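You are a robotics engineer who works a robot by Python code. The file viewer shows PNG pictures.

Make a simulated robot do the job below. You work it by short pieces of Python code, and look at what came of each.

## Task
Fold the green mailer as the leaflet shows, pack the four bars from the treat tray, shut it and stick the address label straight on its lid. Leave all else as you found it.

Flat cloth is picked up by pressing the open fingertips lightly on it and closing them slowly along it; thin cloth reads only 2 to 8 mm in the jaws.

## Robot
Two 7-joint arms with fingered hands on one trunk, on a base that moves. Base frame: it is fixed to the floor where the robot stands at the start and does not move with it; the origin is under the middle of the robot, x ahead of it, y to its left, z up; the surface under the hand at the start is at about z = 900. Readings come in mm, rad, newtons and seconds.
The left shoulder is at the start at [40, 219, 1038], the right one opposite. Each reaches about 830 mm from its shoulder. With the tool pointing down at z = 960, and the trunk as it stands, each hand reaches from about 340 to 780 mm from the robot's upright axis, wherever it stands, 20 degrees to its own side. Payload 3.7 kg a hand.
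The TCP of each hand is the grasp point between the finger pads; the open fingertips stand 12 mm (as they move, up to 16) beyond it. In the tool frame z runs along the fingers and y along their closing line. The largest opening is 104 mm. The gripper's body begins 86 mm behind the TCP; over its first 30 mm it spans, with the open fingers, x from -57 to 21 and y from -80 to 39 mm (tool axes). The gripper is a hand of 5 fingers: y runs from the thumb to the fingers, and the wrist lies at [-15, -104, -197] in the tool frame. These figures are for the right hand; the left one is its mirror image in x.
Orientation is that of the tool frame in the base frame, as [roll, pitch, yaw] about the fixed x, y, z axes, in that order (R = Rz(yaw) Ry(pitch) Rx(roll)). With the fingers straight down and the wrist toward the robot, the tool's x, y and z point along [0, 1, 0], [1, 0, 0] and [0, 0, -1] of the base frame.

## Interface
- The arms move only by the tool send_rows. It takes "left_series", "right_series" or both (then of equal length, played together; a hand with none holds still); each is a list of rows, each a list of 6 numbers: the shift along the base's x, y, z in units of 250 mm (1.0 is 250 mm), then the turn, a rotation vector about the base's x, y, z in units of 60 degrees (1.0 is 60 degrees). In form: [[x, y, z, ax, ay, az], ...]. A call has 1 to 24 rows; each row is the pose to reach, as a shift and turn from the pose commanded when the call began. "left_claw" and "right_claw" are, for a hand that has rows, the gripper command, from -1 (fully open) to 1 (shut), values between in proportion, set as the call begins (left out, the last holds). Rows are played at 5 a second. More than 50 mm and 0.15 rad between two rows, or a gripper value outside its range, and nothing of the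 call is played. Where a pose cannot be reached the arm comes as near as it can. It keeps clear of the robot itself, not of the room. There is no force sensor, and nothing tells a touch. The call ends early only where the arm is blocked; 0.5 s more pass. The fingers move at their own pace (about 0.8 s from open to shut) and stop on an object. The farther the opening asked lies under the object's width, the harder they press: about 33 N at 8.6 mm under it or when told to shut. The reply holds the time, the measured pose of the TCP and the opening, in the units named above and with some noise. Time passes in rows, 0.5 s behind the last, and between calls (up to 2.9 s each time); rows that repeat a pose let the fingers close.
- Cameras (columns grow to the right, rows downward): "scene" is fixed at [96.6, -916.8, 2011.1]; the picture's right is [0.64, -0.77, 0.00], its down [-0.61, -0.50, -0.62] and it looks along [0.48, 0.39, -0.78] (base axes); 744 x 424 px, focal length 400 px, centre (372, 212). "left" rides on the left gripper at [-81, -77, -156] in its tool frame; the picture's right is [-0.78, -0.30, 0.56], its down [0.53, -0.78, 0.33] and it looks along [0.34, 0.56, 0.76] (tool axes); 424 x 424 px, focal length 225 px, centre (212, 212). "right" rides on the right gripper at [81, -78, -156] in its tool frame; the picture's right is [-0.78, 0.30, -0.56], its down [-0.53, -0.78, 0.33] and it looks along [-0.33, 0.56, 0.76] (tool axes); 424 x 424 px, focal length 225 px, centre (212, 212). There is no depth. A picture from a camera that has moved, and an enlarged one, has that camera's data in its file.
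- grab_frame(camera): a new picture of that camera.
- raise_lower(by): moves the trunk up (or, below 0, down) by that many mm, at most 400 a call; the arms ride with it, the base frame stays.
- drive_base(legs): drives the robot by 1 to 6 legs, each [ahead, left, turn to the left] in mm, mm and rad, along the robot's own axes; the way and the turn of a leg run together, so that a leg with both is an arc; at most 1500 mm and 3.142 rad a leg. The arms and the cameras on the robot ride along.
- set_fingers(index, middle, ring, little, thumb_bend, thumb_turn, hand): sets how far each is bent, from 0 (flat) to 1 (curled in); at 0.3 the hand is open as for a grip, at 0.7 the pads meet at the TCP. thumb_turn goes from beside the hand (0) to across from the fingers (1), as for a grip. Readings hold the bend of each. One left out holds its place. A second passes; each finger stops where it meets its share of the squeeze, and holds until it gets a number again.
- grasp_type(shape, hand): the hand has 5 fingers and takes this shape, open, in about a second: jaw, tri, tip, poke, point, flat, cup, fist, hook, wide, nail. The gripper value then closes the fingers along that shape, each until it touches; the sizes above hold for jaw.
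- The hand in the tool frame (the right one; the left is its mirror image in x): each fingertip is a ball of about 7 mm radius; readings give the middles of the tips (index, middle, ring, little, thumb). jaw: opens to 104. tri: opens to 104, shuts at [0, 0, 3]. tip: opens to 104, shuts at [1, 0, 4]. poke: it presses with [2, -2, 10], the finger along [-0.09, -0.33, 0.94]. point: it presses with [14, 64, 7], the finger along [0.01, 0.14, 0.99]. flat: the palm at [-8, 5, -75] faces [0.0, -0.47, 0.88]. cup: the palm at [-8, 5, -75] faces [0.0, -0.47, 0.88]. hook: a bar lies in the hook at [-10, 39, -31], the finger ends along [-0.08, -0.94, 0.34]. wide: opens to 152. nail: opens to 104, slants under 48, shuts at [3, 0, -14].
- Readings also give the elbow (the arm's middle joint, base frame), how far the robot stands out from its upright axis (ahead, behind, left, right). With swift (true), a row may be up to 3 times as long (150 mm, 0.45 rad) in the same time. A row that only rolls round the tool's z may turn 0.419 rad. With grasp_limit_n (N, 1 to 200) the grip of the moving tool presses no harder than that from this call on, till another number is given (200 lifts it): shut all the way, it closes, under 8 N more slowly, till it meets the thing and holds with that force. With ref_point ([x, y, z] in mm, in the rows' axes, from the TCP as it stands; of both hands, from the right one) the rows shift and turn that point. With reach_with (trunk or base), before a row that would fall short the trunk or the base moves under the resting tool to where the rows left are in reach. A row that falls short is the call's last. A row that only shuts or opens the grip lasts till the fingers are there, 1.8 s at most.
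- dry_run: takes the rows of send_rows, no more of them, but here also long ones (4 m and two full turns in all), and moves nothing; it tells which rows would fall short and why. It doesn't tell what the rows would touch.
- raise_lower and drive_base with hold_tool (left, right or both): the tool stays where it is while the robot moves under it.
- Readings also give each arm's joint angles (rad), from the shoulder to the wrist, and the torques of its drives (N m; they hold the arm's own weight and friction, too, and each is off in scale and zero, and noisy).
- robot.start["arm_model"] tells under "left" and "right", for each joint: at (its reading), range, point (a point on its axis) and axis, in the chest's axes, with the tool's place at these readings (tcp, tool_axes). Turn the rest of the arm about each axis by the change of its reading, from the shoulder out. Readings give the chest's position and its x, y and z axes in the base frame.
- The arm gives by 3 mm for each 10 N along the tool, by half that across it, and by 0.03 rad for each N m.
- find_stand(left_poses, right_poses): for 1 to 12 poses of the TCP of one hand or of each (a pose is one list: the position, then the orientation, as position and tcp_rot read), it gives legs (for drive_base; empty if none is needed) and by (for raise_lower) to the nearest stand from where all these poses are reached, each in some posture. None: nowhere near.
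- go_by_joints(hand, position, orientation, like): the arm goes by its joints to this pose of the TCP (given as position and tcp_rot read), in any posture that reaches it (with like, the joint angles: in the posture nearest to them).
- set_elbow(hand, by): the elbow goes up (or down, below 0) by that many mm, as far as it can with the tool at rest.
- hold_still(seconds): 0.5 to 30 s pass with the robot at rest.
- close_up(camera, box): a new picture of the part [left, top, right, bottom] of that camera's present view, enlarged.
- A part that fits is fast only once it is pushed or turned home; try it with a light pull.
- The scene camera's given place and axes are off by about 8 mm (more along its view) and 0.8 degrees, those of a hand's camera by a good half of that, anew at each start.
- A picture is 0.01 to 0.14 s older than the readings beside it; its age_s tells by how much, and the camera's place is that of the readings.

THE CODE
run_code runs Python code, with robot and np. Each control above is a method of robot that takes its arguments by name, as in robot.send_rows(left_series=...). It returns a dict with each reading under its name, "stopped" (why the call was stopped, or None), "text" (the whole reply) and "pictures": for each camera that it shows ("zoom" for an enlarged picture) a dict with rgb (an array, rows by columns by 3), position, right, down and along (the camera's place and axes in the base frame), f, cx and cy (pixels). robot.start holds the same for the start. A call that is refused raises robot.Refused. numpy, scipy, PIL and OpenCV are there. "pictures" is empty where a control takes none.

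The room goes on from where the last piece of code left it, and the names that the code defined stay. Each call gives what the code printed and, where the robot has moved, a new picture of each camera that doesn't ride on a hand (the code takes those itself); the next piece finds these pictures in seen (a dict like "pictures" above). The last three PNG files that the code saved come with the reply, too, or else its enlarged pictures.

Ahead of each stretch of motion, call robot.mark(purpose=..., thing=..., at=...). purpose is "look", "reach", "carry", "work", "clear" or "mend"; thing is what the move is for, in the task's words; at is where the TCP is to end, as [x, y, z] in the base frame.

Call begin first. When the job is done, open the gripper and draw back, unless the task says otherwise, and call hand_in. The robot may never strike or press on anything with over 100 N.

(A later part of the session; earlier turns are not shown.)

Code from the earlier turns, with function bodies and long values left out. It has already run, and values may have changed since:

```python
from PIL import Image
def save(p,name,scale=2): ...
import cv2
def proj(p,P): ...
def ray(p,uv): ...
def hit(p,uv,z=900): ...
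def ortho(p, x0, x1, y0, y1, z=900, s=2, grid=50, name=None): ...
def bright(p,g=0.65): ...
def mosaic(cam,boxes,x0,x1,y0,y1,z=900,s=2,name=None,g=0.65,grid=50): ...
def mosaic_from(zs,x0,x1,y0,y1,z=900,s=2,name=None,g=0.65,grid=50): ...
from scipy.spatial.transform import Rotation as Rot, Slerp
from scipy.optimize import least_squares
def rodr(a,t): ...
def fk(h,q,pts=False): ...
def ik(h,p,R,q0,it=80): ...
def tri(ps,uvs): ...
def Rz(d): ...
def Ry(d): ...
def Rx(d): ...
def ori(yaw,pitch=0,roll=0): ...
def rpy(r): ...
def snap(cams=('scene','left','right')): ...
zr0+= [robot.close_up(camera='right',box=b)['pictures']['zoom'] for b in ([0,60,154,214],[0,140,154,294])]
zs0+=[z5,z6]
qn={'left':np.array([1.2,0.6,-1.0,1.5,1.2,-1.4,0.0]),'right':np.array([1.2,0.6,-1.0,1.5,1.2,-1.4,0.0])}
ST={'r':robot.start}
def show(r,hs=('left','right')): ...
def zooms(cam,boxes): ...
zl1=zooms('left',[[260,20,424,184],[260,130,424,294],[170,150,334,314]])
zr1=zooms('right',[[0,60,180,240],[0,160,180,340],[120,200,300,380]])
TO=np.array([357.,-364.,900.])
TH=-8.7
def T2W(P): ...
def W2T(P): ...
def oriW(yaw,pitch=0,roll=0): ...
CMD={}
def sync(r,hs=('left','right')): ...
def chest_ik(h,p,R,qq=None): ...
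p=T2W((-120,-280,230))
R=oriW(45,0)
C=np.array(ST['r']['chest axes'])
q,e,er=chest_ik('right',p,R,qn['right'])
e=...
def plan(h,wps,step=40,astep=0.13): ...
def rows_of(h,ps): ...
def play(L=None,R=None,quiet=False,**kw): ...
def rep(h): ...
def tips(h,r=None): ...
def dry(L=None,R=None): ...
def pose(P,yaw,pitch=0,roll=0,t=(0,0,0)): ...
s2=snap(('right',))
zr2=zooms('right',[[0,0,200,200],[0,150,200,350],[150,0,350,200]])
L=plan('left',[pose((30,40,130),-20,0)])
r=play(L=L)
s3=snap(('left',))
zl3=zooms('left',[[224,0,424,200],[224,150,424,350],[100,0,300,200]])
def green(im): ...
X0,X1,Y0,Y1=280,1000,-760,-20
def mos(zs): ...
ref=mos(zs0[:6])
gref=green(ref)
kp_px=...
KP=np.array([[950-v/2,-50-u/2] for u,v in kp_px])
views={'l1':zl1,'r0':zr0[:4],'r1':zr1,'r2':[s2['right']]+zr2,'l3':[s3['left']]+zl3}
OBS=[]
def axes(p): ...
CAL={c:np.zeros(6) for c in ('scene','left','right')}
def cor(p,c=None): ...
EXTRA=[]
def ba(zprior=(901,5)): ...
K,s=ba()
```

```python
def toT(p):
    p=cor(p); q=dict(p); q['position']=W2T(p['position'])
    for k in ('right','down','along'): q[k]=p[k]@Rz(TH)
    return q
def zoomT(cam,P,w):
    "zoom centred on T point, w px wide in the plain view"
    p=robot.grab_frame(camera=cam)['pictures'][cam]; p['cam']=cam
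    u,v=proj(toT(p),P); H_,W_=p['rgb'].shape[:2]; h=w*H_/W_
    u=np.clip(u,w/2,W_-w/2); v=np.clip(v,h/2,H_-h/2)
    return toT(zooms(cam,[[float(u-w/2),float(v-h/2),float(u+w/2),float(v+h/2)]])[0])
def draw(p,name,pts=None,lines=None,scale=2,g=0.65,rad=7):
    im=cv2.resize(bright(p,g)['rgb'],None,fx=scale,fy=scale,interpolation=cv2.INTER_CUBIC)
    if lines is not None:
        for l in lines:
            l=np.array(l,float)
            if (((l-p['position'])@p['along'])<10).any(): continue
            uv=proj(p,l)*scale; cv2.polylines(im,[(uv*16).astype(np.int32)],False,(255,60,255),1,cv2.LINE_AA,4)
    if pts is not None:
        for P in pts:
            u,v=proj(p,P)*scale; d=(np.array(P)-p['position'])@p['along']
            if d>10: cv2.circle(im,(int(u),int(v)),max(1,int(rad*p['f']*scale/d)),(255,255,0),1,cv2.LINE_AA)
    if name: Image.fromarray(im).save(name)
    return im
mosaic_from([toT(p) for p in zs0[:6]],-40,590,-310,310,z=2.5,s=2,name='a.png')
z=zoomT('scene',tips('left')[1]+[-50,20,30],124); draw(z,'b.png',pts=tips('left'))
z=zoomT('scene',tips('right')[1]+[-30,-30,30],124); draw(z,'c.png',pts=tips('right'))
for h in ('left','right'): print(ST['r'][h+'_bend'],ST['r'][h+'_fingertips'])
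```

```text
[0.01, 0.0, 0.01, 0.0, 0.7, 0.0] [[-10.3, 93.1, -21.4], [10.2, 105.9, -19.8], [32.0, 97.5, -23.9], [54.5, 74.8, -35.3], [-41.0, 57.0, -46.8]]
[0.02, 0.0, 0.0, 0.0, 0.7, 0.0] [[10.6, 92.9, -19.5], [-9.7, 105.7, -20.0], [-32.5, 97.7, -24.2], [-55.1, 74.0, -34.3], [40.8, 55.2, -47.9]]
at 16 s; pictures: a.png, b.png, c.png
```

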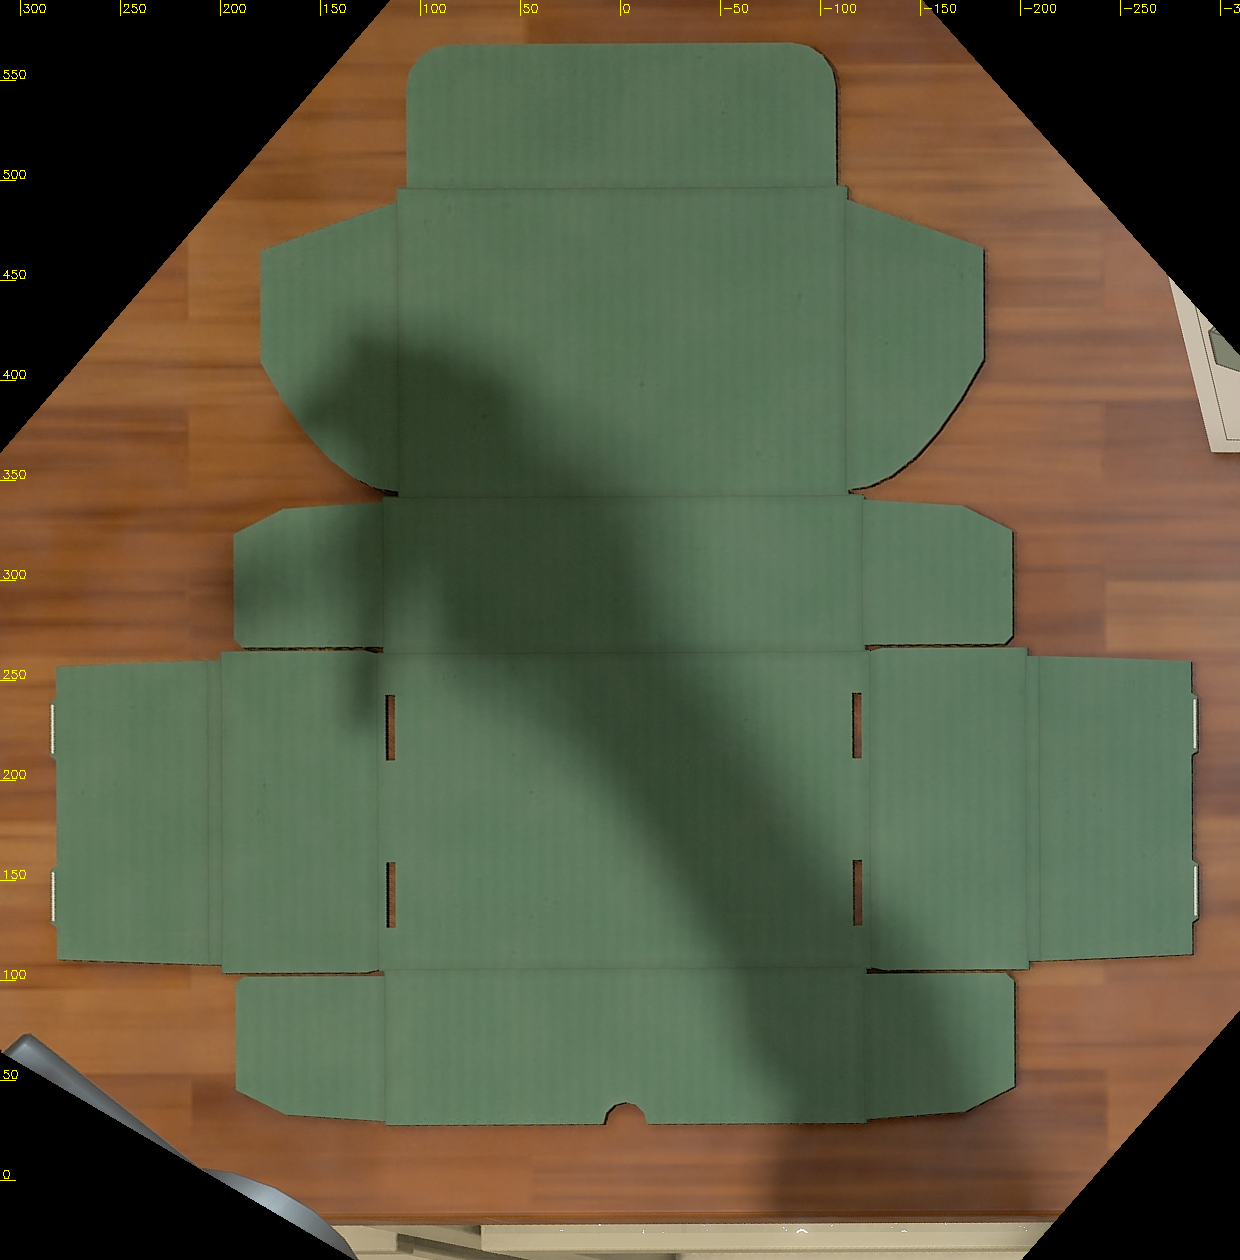

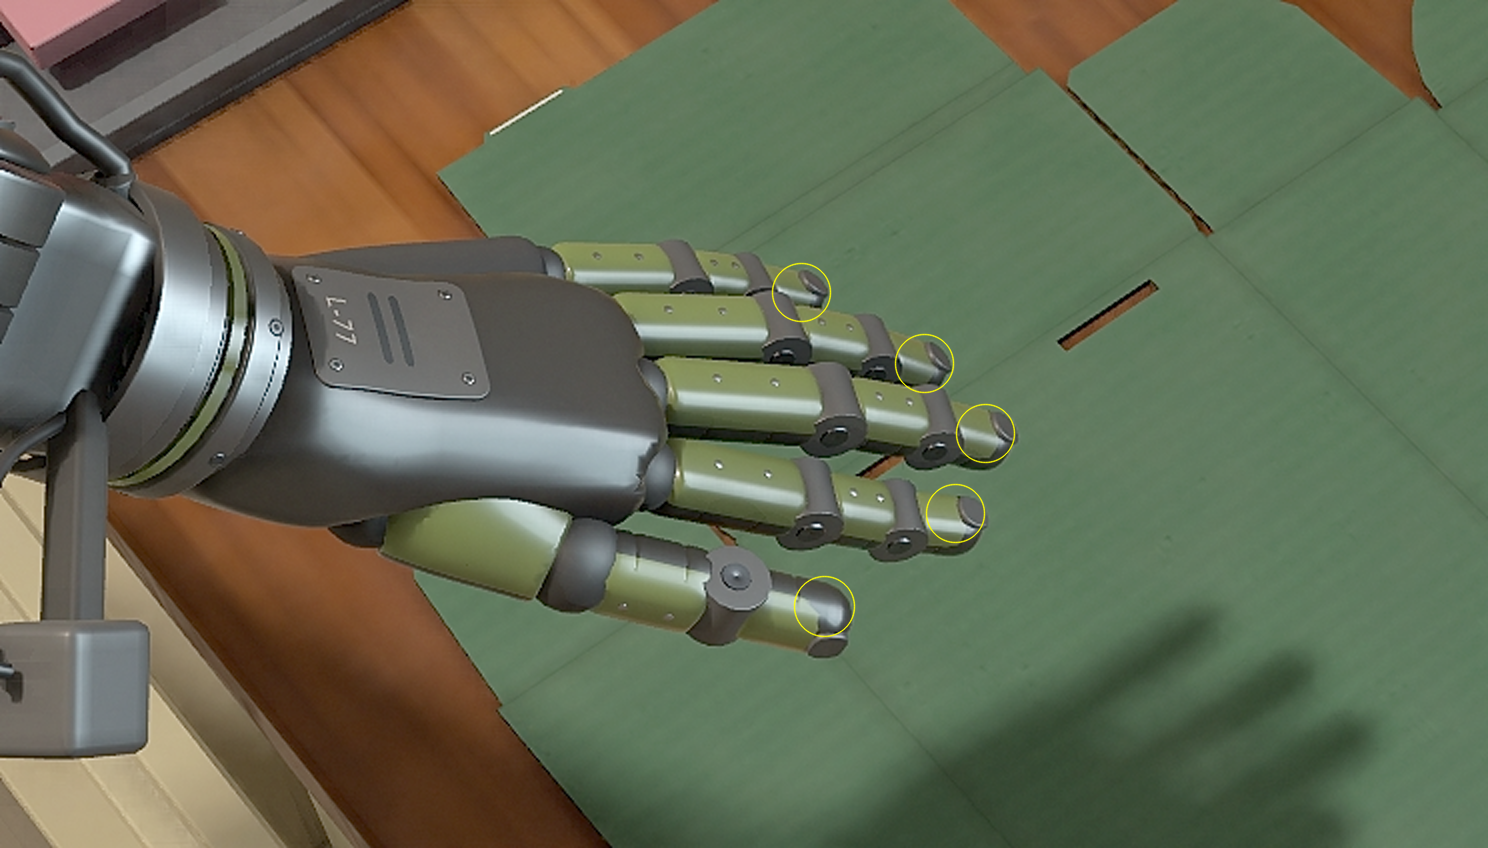

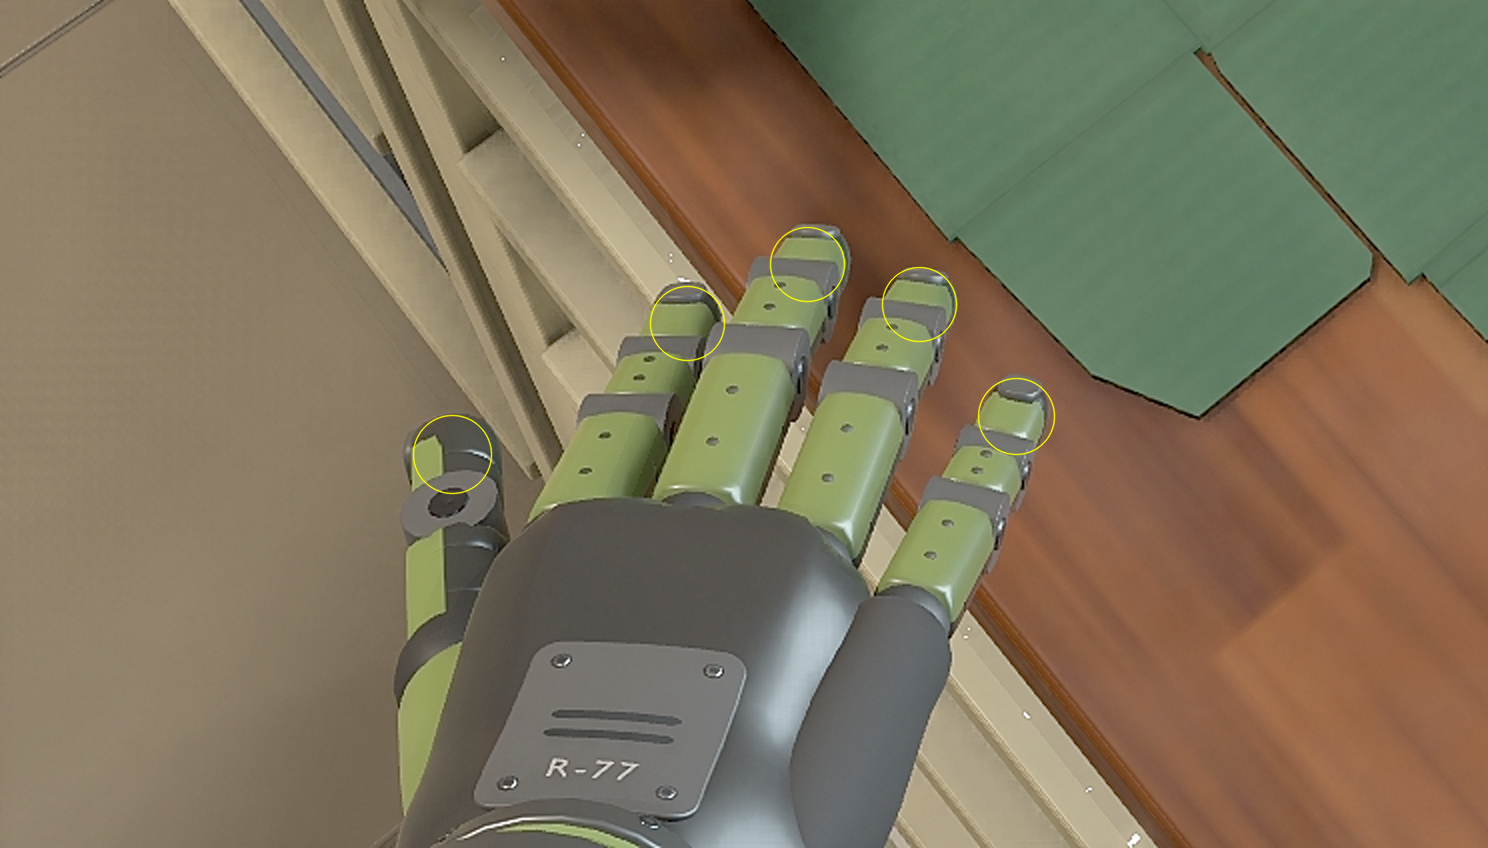

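```python
def boxmodel(b):
    """b: dict x,y,yaw,tilt + angles (deg). returns dict name->polygon (T frame)"""
    g=lambda k:b.get(k,0.)
    zt=g('z')+1.8
    P={}
    def poly(o,u,v,pts): return np.array([o+u*a+v*c for a,c in pts])
    ex,ey,ez=np.eye(3); rad=np.radians
    P['base']=np.array([[-79,-123,0],[79,-123,0],[79,123,0],[-79,123,0],[-79,-123,0]],float)
    def fold(u,n,a): a=rad(a); return u*np.cos(a)+n*np.sin(a), n*np.cos(a)-u*np.sin(a)
    ear=[(0,3),(70,3),(74,7),(74,60),(49.5,73),(0,76)]
    for nm,s in (('f',-1),('b',1)):
        o=ex*79*s; u,n=fold(ex*s,ez,g(nm))
        P[nm]=poly(o,u,ey,[(0,-120.3),(77.7,-120.3),(77.7,120.3),(0,120.3)])
        for sd,t in (('l',1),('r',-1)):
            v,_=fold(ey*t,n,g('e'+nm+sd)); P['e'+nm+sd]=poly(o+ey*t*120.3,v,u,ear)
        if nm=='b':
            o2=o+u*78; u2,n2=fold(u,n,g('lid'))
            P['lid']=poly(o2,u2,ey,[(0,-112.5),(154.3,-112.5),(154.3,112.5),(0,112.5)])
            for sd,t in (('l',1),('r',-1)):
                v,_=fold(ey*t,n2,g('d'+sd)); P['d'+sd]=poly(o2+ey*t*112.5,v,u2,[(0,1.5),(10,4),(22,9),(35,19),(47,34),(58,49),(68.5,66),(68.5,122),(0,147)])
            u3,_=fold(u2,n2,g('t')); P['t']=poly(o2+u2*154.3,u3,ey,[(0,-107.5),(50,-107.5),(65,-101),(71.5,-86),(71.5,86),(65,101),(50,107.5),(0,107.5)])
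    for sd,t in (('l',1),('r',-1)):
        o=ey*123*t; u,n=fold(ey*t,ez,g('o'+sd))
        P['o'+sd]=poly(o,u,ex,[(0,-80.5),(78.5,-80.5),(78.5,80.5),(0,80.5)])
        o=o+u*78.5; u,n=fold(u,n,g('i'+sd)/2); o=o+u*6.5; u,n=fold(u,n,g('i'+sd)/2)
        P['i'+sd]=poly(o,u,ex,[(0,-76.5),(76,-73.5),(76,-57),(79,-56),(79,-28),(76,-27),(76,27),(79,28),(79,56),(76,57),(76,73.5),(0,76.5),(0,-76.5)])
        for k,s in enumerate((1,-1)): P['s%s%d'%(sd,k)]=np.array([[26*s,114.5*t,0],[58*s,114.5*t,0],[58*s,119*t,0],[26*s,119*t,0],[26*s,114.5*t,0]],float)
    out={}
    for k,v in P.items():
        w=v@Rz(g('yaw')).T+[g('x'),g('y'),zt]
        if g('tilt'): w=(w-[-19,0,0])@Ry(-g('tilt')).T+[-19,0,0]
        out[k]=w
    return out
B=dict(x=185.2,y=-1.8,yaw=0.28)
def view(cam='scene',P=None,w=190,name='a.png',model=True,scale=2,g=0.65):
    P=P if P is not None else (B['x']+40,B['y'],50)
    z=zoomT(cam,P,w); V[cam]=z
    draw(z,name,pts=np.vstack([tips('left'),tips('right')]) if model else None,lines=list(boxmodel(B).values()) if model else None,scale=scale,g=g); return z
V={}
sync(ST['r'])
MIDL=np.array([10.2,105.9,-19.8]); MIDR=np.array([-9.7,105.7,-20.0])
def pL(P,yaw=0,pitch=6,roll=-4): return pose(P,yaw,pitch,roll,MIDL)
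dry(L=plan('left',[pL((130,-2,30)),pL((130,-2,6)),pL((-55,-2,6)),pL((-55,-2,-8)),pL((55,-2,6))]))
robot.mark(purpose='reach',thing='green mailer',at=pL((130,-2,7))[0].round().tolist())
r=play(L=plan('left',[pL((130,-2,25))])+[pL((130,-2,14)),pL((130,-2,7))])
print(r['left_fingertips'],r['left_bend']); print(tips('left'))
z=view(w=260)
```

```text
every row is in reach
left fingertips at the last pose, as now bent (base frame): [[395.0, -392.0, 907.0], [412.0, -374.0, 906.0], [406.0, -351.0, 907.0], [387.0, -323.0, 915.0], [353.0, -414.0, 931.0]]
left t 17.3 T [ 26.1 -11.6 -22.5] err [-0.6  2.   0.5] rot [ 0.  -0.  -0.1] w 0.0 tq [13.17, -0.4, 5.29, 2.26, -0.62, -0.01, 0.14]
[[-11.6, 94.4, -21.2], [10.0, 106.6, -21.2], [32.0, 97.5, -23.9], [54.5, 74.8, -35.3], [-41.0, 57.0, -46.8]] [0.01, 0.0, 0.01, 0.0, 0.7, 0.0]
[[117.59 -21.94   9.26]
 [129.94  -0.42   9.05]
 [120.83  21.74   9.26]
 [ 97.28  45.04  16.63]
 [ 77.43 -49.39  32.75]]
at 17 s; pictures: scene, a.png
```

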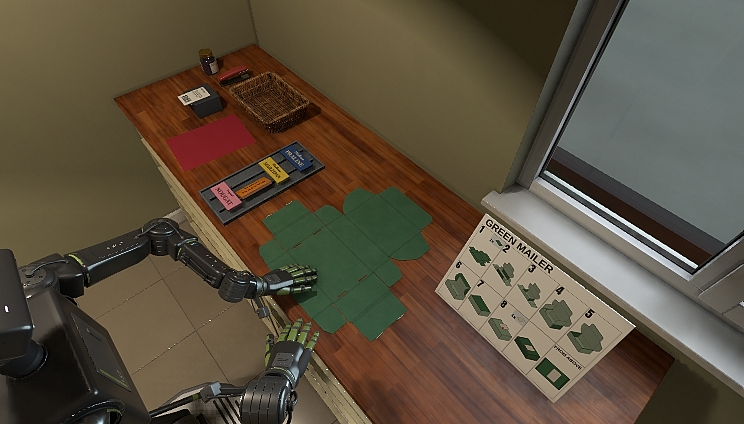

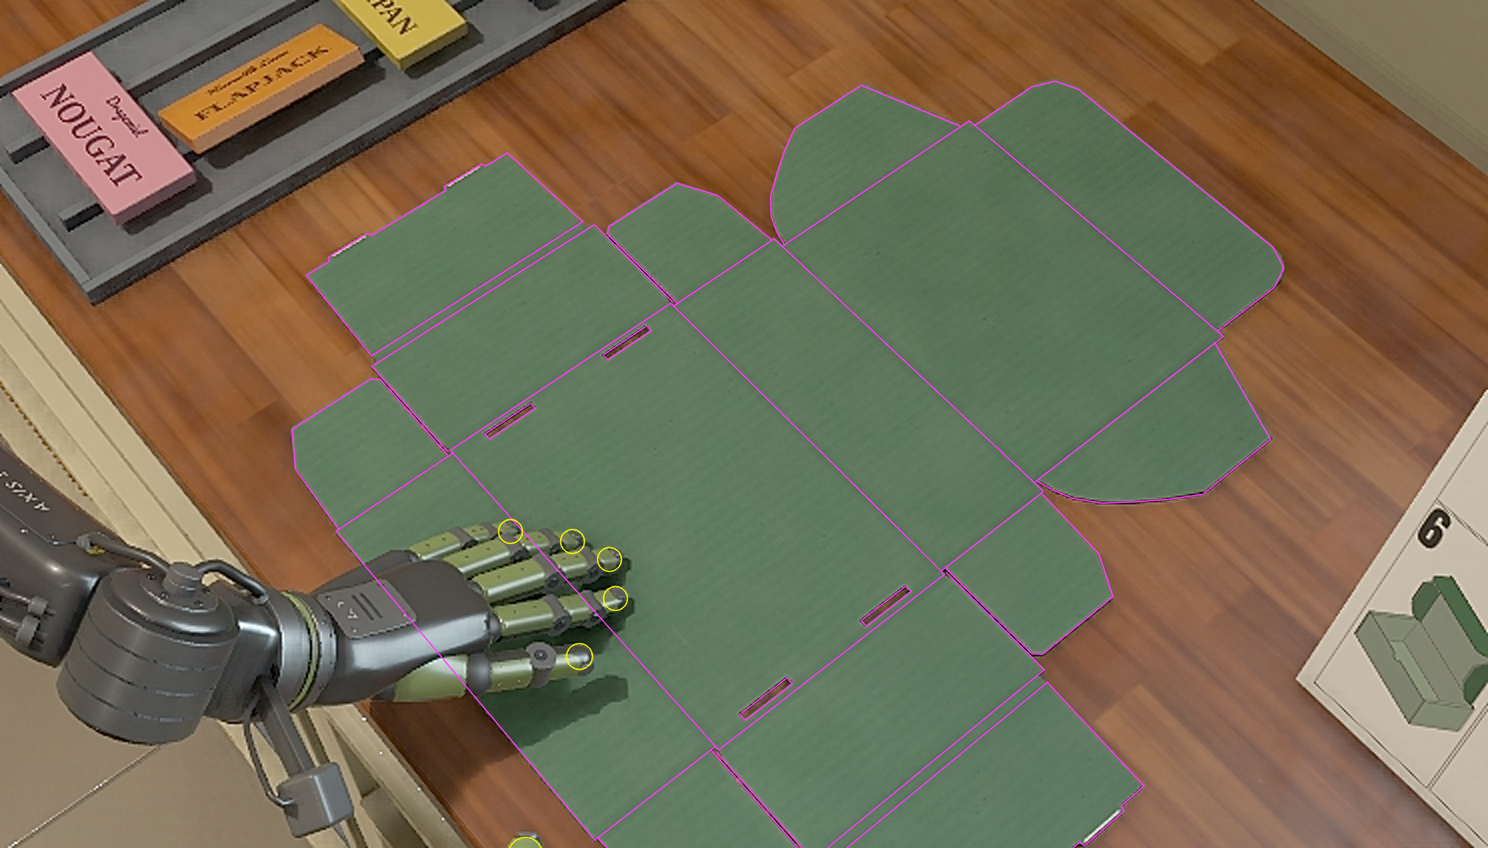

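```python
robot.mark(purpose='work',thing='green mailer',at=pL((10,-2,5))[0].round().tolist())
r=play(L=[pL((130,-2,5))]+plan('left',[pL((130,-2,5)),pL((10,-2,5))],step=17)[1:])
print(r['left_fingertips']); print(tips('left'))
B['x']=65
z=view(w=260)
```

```text
left t 19.6 T [-91.6 -12.3 -23.6] err [1.7 1.3 1.4] rot [ 0.  -0.4 -0.2] w 0.0 tq [10.06, -0.6, 4.21, 2.84, 0.02, -0.07, 0.07]
[[-11.8, 94.5, -21.8], [11.1, 105.1, -19.1], [31.9, 97.8, -23.7], [54.5, 74.8, -35.3], [-41.0, 57.0, -46.8]]
[[ -0.22 -22.85   9.32]
 [ 10.86  -0.23   6.25]
 [  3.33  20.87   8.56]
 [-20.57  44.29  15.95]
 [-40.57 -50.12  31.96]]
at 20 s; pictures: scene, a.png
```

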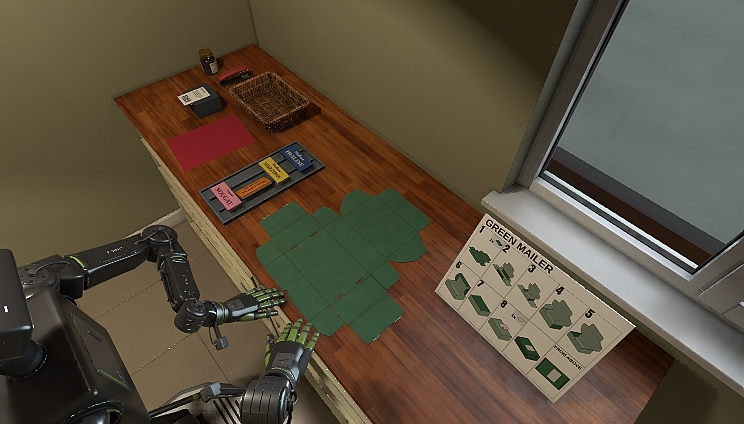

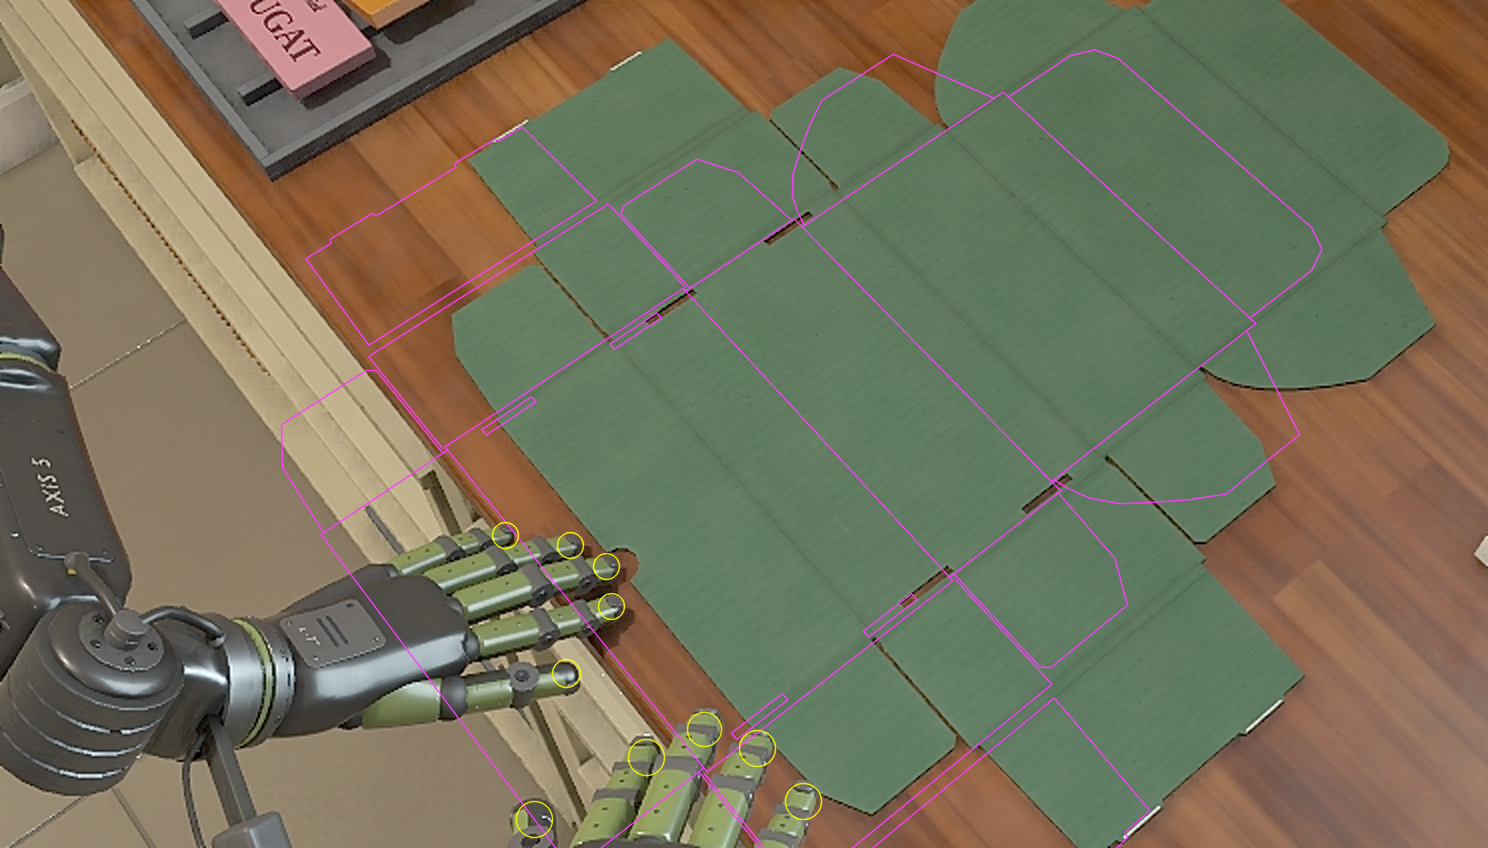

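```python
from scipy.optimize import minimize
def masks(p):
    f=cv2.GaussianBlur(p['rgb'],(3,3),0).astype(np.float32)+3; r,g,b=f[...,0],f[...,1],f[...,2]
    G=(g>r*1.13)&(g>b*1.02)&(b>0.5*g)
    Wd=(r>g*1.22)&(r>b*1.25)
    return G,Wd
def render(p,M,shape,sc=1):
    im=np.zeros((shape[0],shape[1]),np.uint8)
    for k,v in M.items():
        if k[0]=='s': continue
        if (((v-p['position'])@p['along'])<10).any(): continue
        cv2.fillPoly(im,[((proj(p,v)-0.5)*16).round().astype(np.int32)],255,cv2.LINE_AA,4)
    return im
def fit(keys,ps,b=None,step=None,verbose=True):
    b=B if b is None else b
    ms=[masks(p) for p in ps]
    def cost(x):
        bb=dict(b); bb.update(zip(keys,x)); M=boxmodel(bb); c=0
        for p,(G,Wd) in zip(ps,ms):
            im=render(p,M,G.shape)
            c+=((255-im[G]).sum(dtype=np.int64)+im[Wd].sum(dtype=np.int64))/255
        return c
    x0=np.array([b.get(k,0.) for k in keys],float); st=np.array([ (step or {}).get(k, 6 if k in 'xy' else 2 if k=='yaw' else 8) for k in keys],float)
    for it in range(3):
        s=minimize(cost,x0,method='Nelder-Mead',options=dict(initial_simplex=np.vstack([x0,x0+np.diag(st)]),xatol=0.1,fatol=1,maxfev=150*len(keys))); x0=s.x; st=-st/2
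    b.update({k:round(float(v),1) for k,v in zip(keys,x0)})
    if verbose: print('fit',round(s.fun),b)
    return s.fun
B['x']=175; z=view(w=260,model=False); fit(['x','y','yaw'],[z])
x=B['x']-55; y=B['y']
robot.mark(purpose='mend',thing='green mailer',at=pL((x-35,y,-3))[0].round().tolist())
r=play(L=plan('left',[pL((15,y,20)),pL((x-10,y,25)),pL((x,y,12)),pL((x,y,4)),pL((x,y,-3))]))
print(tips('left'))
r=play(L=plan('left',[pL((x-35,y,-3))],step=9))
print(r['left_fingertips']); print(tips('left'))
B['x']-=30; z=view(w=260,model=False); fit(['x','y','yaw'],[z]); z=view(w=260)
```

```text
fit 4278 {'x': 173.3, 'y': -2.4, 'yaw': 0.3}
left t 21.5 T [ 16.8 -13.6 -28.6] err [1.8 0.3 4.4] rot [-0.1 -1.3 -0.1] w 0.0 tq [9.94, -0.24, 3.52, 1.45, 0.44, -0.03, 0.08]
[[108.15 -23.22   7.03]
 [123.22  -0.83   7.02]
 [111.42  20.44   8.12]
 [ 87.08  43.13  11.95]
 [ 66.93 -51.26  27.85]]
left t 22.8 T [-16.8 -12.4 -27.1] err [3.2 1.6 5.9] rot [ 0.1 -1.5 -0.2] w 95.9 tq [8.63, -0.8, 2.32, 2.47, 1.33, -0.2, 0.11]
[[-12.0, 95.9, -24.4], [10.9, 108.2, -22.0], [32.6, 98.5, -24.6], [54.5, 74.8, -35.3], [-41.0, 57.0, -46.8]]
[[ 74.92 -23.05  10.4 ]
 [ 87.72  -0.42   8.08]
 [ 78.05  21.45   7.91]
 [ 53.44  44.13  13.9 ]
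 [ 33.06 -50.28  29.44]]
fit 2534 {'x': 162.0, 'y': -2.1, 'yaw': 0.3}
at 23 s; pictures: scene, a.png
```

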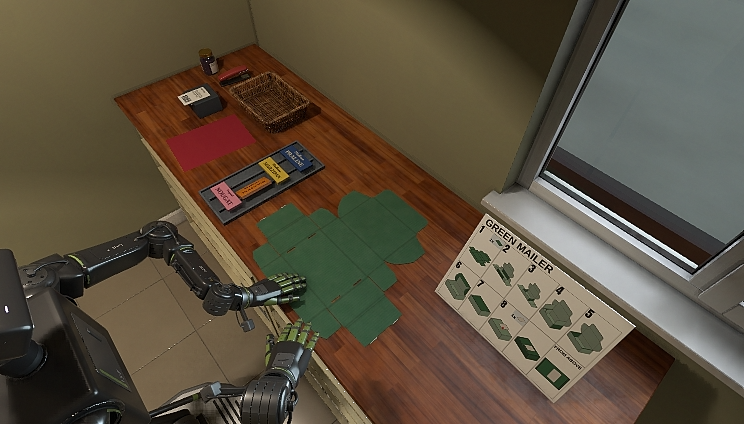

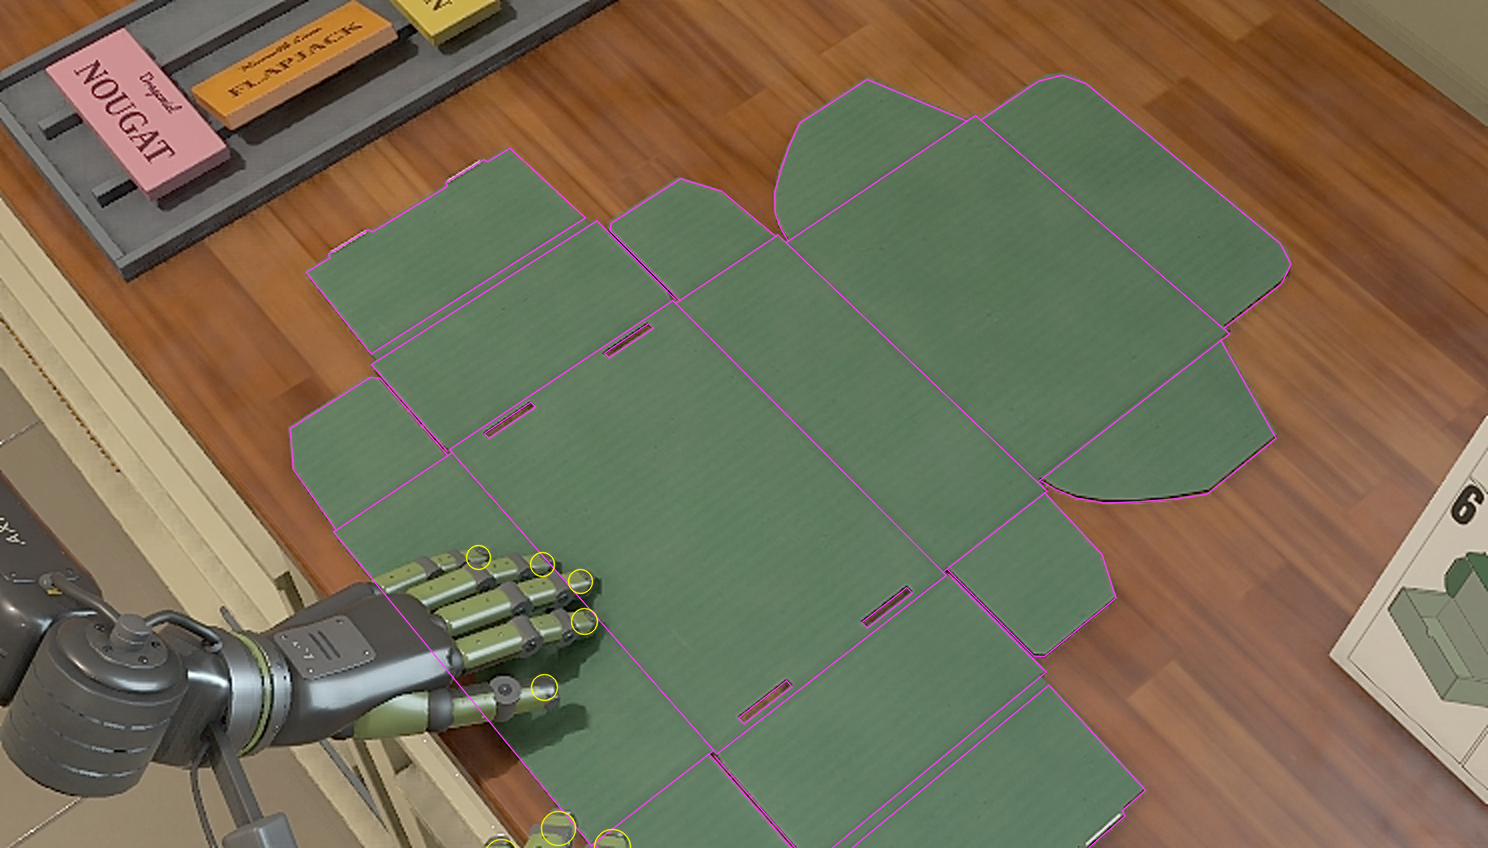

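```python
def pR(P,yaw=0,pitch=6,roll=4): return pose(P,yaw,pitch,roll,MIDR)
def both(wl,wr,step=40,astep=0.13):
    "synchronised waypoints"
    L=[];R=[]; a=dict(CMD)
    for (pl_,pr_) in zip(wl,wr):
        n=1
        for h,(p,Rm) in (('left',pl_),('right',pr_)):
            n=max(n,int(np.ceil(max(np.linalg.norm(p-a[h][0])/step,Rot.from_matrix(Rm@a[h][1].T).magnitude()/astep)-1e-9)))
        for h,(p,Rm),out in (('left',pl_,L),('right',pr_,R)):
            p0,Ra=a[h]; v=Rot.from_matrix(Rm@Ra.T).as_rotvec()
            for i in range(1,n+1): out.append((p0+(p-p0)*i/n,Rot.from_rotvec(v*i/n).as_matrix()@Ra))
            a[h]=(p,Rm)
    return dict(L=L,R=R)
xe=B['x']+75+7
hl=lambda x,z:pL((x,243,z),0,-20,0); hr=lambda x,z:pR((x,-247,z),0,-20,0)
cr=CMD['right']
m=both([pL((90,5,35),0,2,-3),hl(xe+8,35),hl(xe+8,13),hl(xe+8,3)],[(cr[0]+[15,0,-25],cr[1]),hr(xe+8,35),hr(xe+8,13),hr(xe+8,3)])
dry(**m)
robot.mark(purpose='reach',thing='green mailer',at=hr(xe+8,3)[0].round().tolist())
r=play(**m); print(tips('left'),tips('right'))
robot.mark(purpose='work',thing='green mailer',at=hr(xe-60,3)[0].round().tolist())
r=play(**both([hl(xe-60,3)],[hr(xe-60,3)],step=12)); print(tips('left'),tips('right'))
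B['x']-=55; z=view(w=260,model=False); fit(['x','y','yaw'],[z]); z=view(w=260)
```

```text
every row is in reach
left fingertips at the last pose, as now bent (base frame): [[632.0, -182.0, 910.0], [646.0, -161.0, 904.0], [642.0, -138.0, 910.0], [627.0, -113.0, 928.0], [599.0, -206.0, 945.0]]
right fingertips at the last pose, as now bent (base frame): [[560.0, -623.0, 907.0], [569.0, -645.0, 902.0], [558.0, -667.0, 909.0], [537.0, -686.0, 926.0], [539.0, -590.0, 945.0]]
left t 25.7 T [146.7 234.8  23.6] err [1. 2. 3.] rot [ 0.  -0.3  0.1] w 0.0 tq [16.04, 0.32, 3.67, 1.63, -0.13, 0.41, 0.14]
right t 25.7 T [ 143.6 -236.5   22.3] err [-2.2  0.8  1.9] rot [-0.1 -0.3  0.3] w 0.0 tq [17.09, 0.3, 4.0, 1.69, -0.33, 0.45, -0.02]
[[247.94 223.49  15.31]
 [253.87 246.1    6.16]
 [245.95 267.69  13.46]
 [228.94 289.37  31.56]
 [216.18 193.86  48.39]] [[ 237.6  -225.34    9.35]
 [ 251.19 -245.96    6.04]
 [ 243.44 -268.1    11.65]
 [ 225.19 -291.1    29.72]
 [ 211.49 -195.26   48.76]]
left t 27.4 T [ 78.  233.6  21. ] err [0.3 0.8 0.4] rot [ 0.1 -0.6 -0.1] w 0.0 tq [14.18, 0.84, 5.17, 1.42, 0.26, -0.2, 0.12]
right t 27.4 T [  77.3 -236.3   20.1] err [-0.5  1.  -0.3] rot [ 0.  -0.6  0.2] w 0.0 tq [14.84, 2.14, 4.9, 2.35, 0.22, -0.22, 0.02]
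[[179.25 222.09  13.3 ]
 [186.15 243.19   4.54]
 [177.37 266.3   11.48]
 [160.3  287.99  29.5 ]
 [147.24 192.49  46.17]] [[ 172.21 -224.54    9.04]
 [ 183.39 -247.39    2.91]
 [ 177.14 -268.12    9.91]
 [ 160.21 -291.59   27.78]
 [ 145.15 -195.25   46.95]]
fit 2221 {'x': 102.5, 'y': -2.4, 'yaw': 0.2}
at 27 s; pictures: scene, a.png
```

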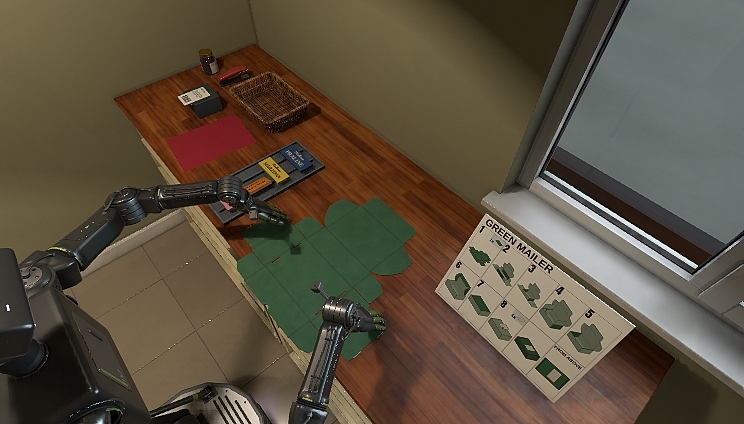

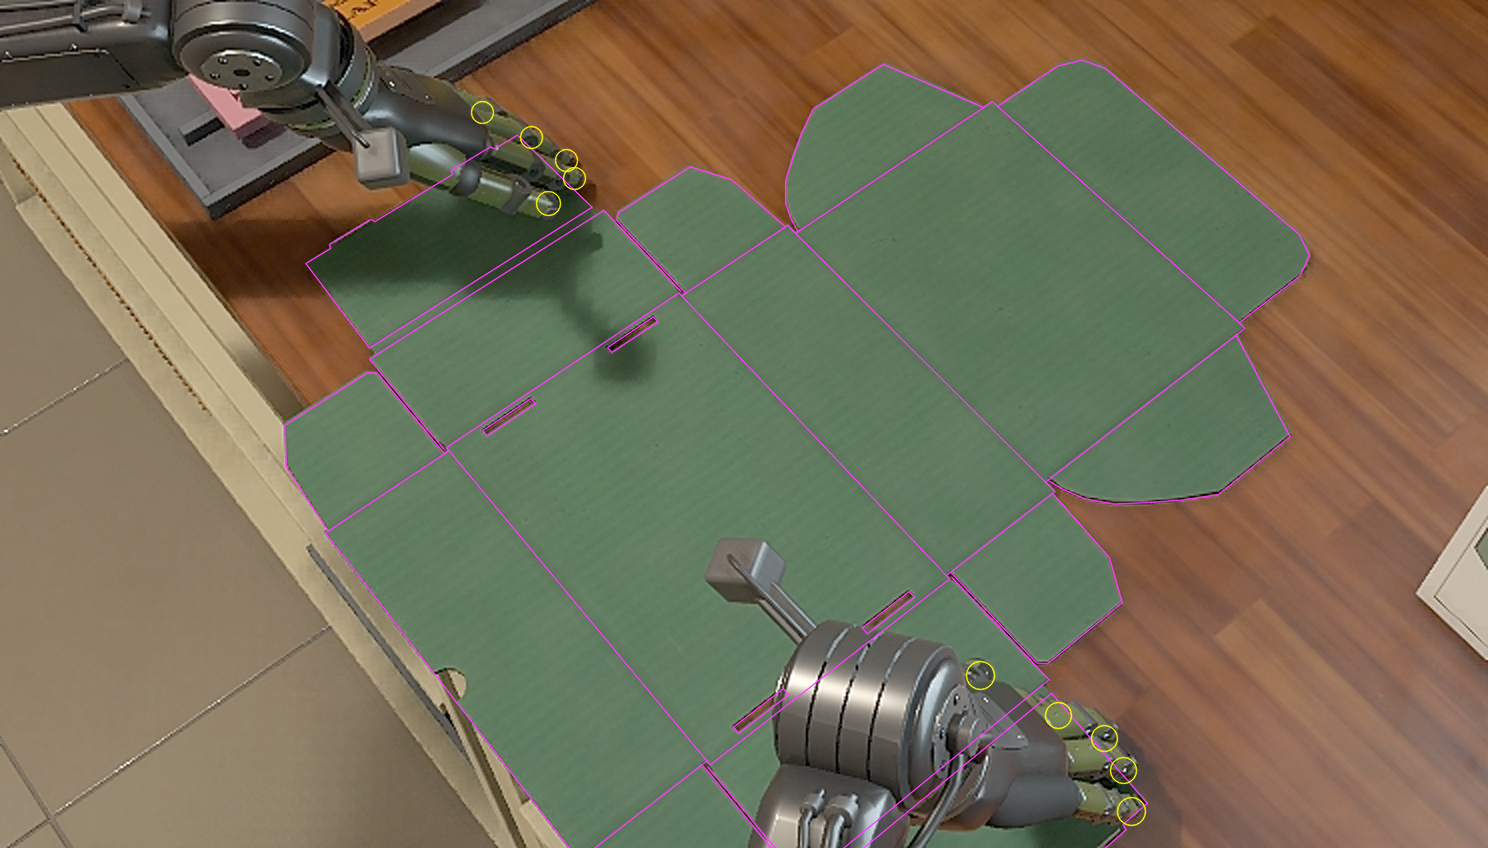

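```python
robot.mark(purpose='work',thing='green mailer',at=hr(xe-162,3)[0].round().tolist())
r=play(**both([hl(xe-162,3.5)],[hr(xe-162,3.5)],step=15)); print(tips('left')[1],tips('right')[1])
B['x']-=102; z=view(w=260,model=False); fit(['x','y','yaw'],[z]); z=view(w=260)
```

```text
left t 29.3 T [-24.5 234.3  22.6] err [-0.2  1.5  1.5] rot [ 0.  -0.5  0.1] w 0.0 tq [11.0, 2.2, 4.98, 1.15, 0.17, -0.24, 0.08]
right t 29.3 T [ -25.3 -237.    20.8] err [-1.2  0.3 -0.1] rot [ 0.  -0.6  0.2] w 0.0 tq [11.23, 3.04, 4.92, 0.9, 0.18, -0.23, 0.03]
[ 80.76 245.2    4.8 ] [  81.47 -246.73    4.29]
fit 1991 {'x': -0.5, 'y': -2.4, 'yaw': 0.3}
at 29 s; pictures: scene, a.png
```

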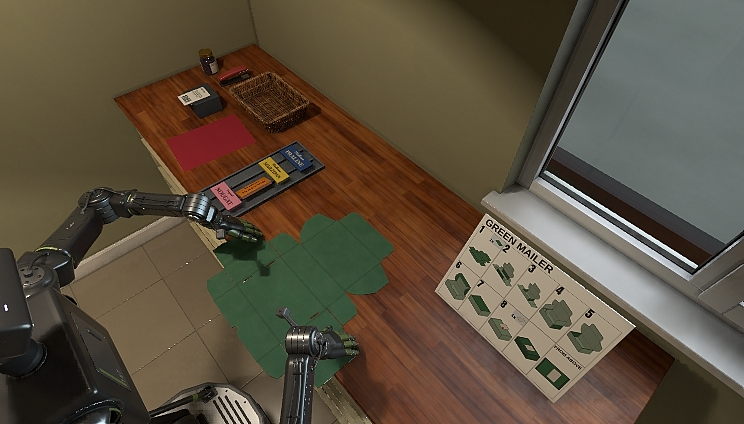

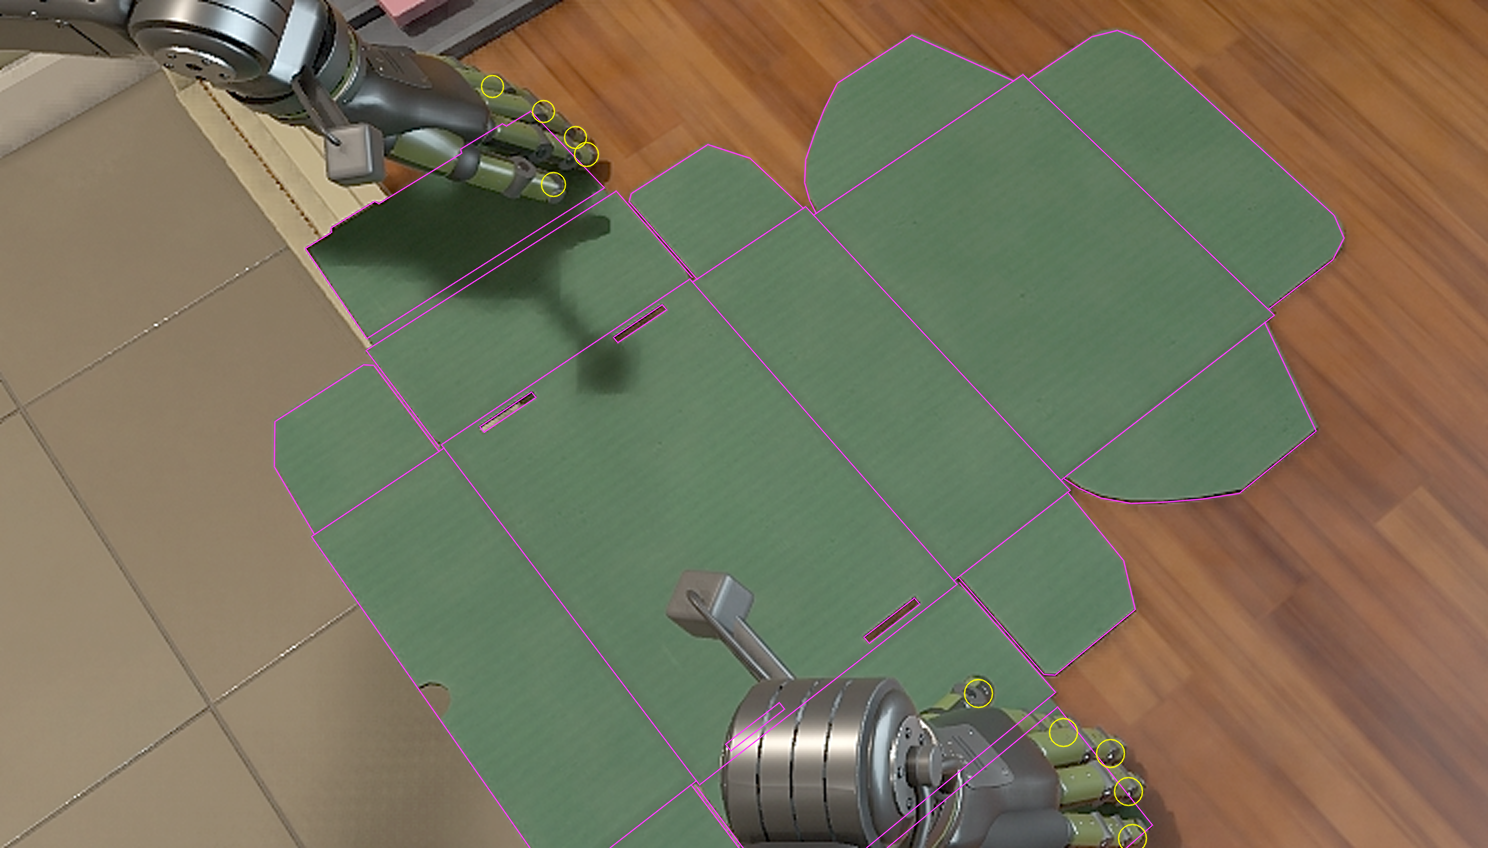

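```python
m=both([hl(84,35),pL((-58,0,30),-10,0,-2),pL((-58,0,12),-10,0,-2)],[hr(86,35),pR((170,-235,30),62,14,2),pR((172,-228,18),62,14,2)])
dry(**m)
for yaw,P in ((70,(170,-105,12)),(78,(160,-100,12)),(90,(100,-100,70)),(100,(45,-100,60))):
    p,R=pR(P,yaw,14,2); print(yaw,P,chest_ik('right',p,R))
robot.mark(purpose='reach',thing='green mailer',at=m['L'][-1][0].round().tolist())
r=play(**m); print(tips('left'),tips('right'))
robot.mark(purpose='work',thing='green mailer',at=pL((-58,0,-5),-10,0,-2)[0].round().tolist())
r=play(L=plan('left',[pL((-58,0,-5),-10,0,-2)],step=4)); print(tips('left'))
B['tilt']=18
z=view(w=300); save(bright(snap(('right',))['right']),'r.png')
```

```text
every row is in reach
left fingertips at the last pose, as now bent (base frame): [[286.0, -373.0, 919.0], [301.0, -354.0, 911.0], [299.0, -330.0, 915.0], [286.0, -302.0, 926.0], [238.0, -386.0, 941.0]]
right fingertips at the last pose, as now bent (base frame): [[468.0, -612.0, 916.0], [493.0, -614.0, 917.0], [505.0, -635.0, 918.0], [510.0, -668.0, 923.0], [420.0, -629.0, 933.0]]
70 (170, -105, 12) (array([ 1.06,  0.48, -0.83,  0.72,  1.79, -1.24, -1.31]), np.float64(0.04184842079917134), np.float64(8.813991424616065e-05))
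78 (160, -100, 12) (array([ 1.19,  0.34, -0.84,  0.35,  1.8 , -1.4 , -1.58]), np.float64(0.16277826566619985), np.float64(0.0003641152828563702))
90 (100, -100, 70) (array([ 1.18,  0.48, -0.85,  0.68,  1.83, -1.58, -1.48]), np.float64(0.023853108842097754), np.float64(5.525129932924736e-05))
100 (45, -100, 60) (array([ 1.13,  0.53, -0.87,  0.81,  1.87, -1.67, -1.55]), np.float64(0.012891450394122308), np.float64(2.9765223702561748e-05))
left t 32.1 T [-163.5    9.7   -6.8] err [0.6 2.  0.6] rot [-0.   0.3 -0.1] w 0.0 tq [10.7, -0.28, 4.63, 2.78, -0.63, 0.09, 0.08]
right t 32.1 T [ 117.4 -307.6  -27.3] err [ 0.5  1.9 -0.7] rot [-0.2  0.3  0.2] w 0.0 tq [15.72, 4.43, 3.5, 3.44, 0.69, 0.31, 0.06]
[[ -68.7   -17.91   19.54]
 [ -57.53    2.7    12.4 ]
 [ -62.13   25.7    15.56]
 [ -79.95   51.33   26.17]
 [-114.14  -39.08   41.18]] [[ 147.98 -227.12   15.71]
 [ 173.98 -225.15   14.84]
 [ 188.4  -244.09   17.42]
 [ 198.3  -276.28   22.21]
 [ 102.56 -252.33   33.8 ]]
left t 33.5 T [-161.7    7.7  -23.6] err [2.5 0.1 0.8] rot [ 0.  -0.2 -0.2] w 0.0 tq [9.54, 0.4, 4.44, 2.65, -0.25, -0.09, 0.2]
[[ -67.1   -19.95    3.43]
 [ -54.76   -0.57   -3.98]
 [ -60.47   23.66   -0.48]
 [ -78.35   49.3    10.02]
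 [-112.72  -41.1    24.71]]
at 34 s; pictures: scene, a.png, r.png
```

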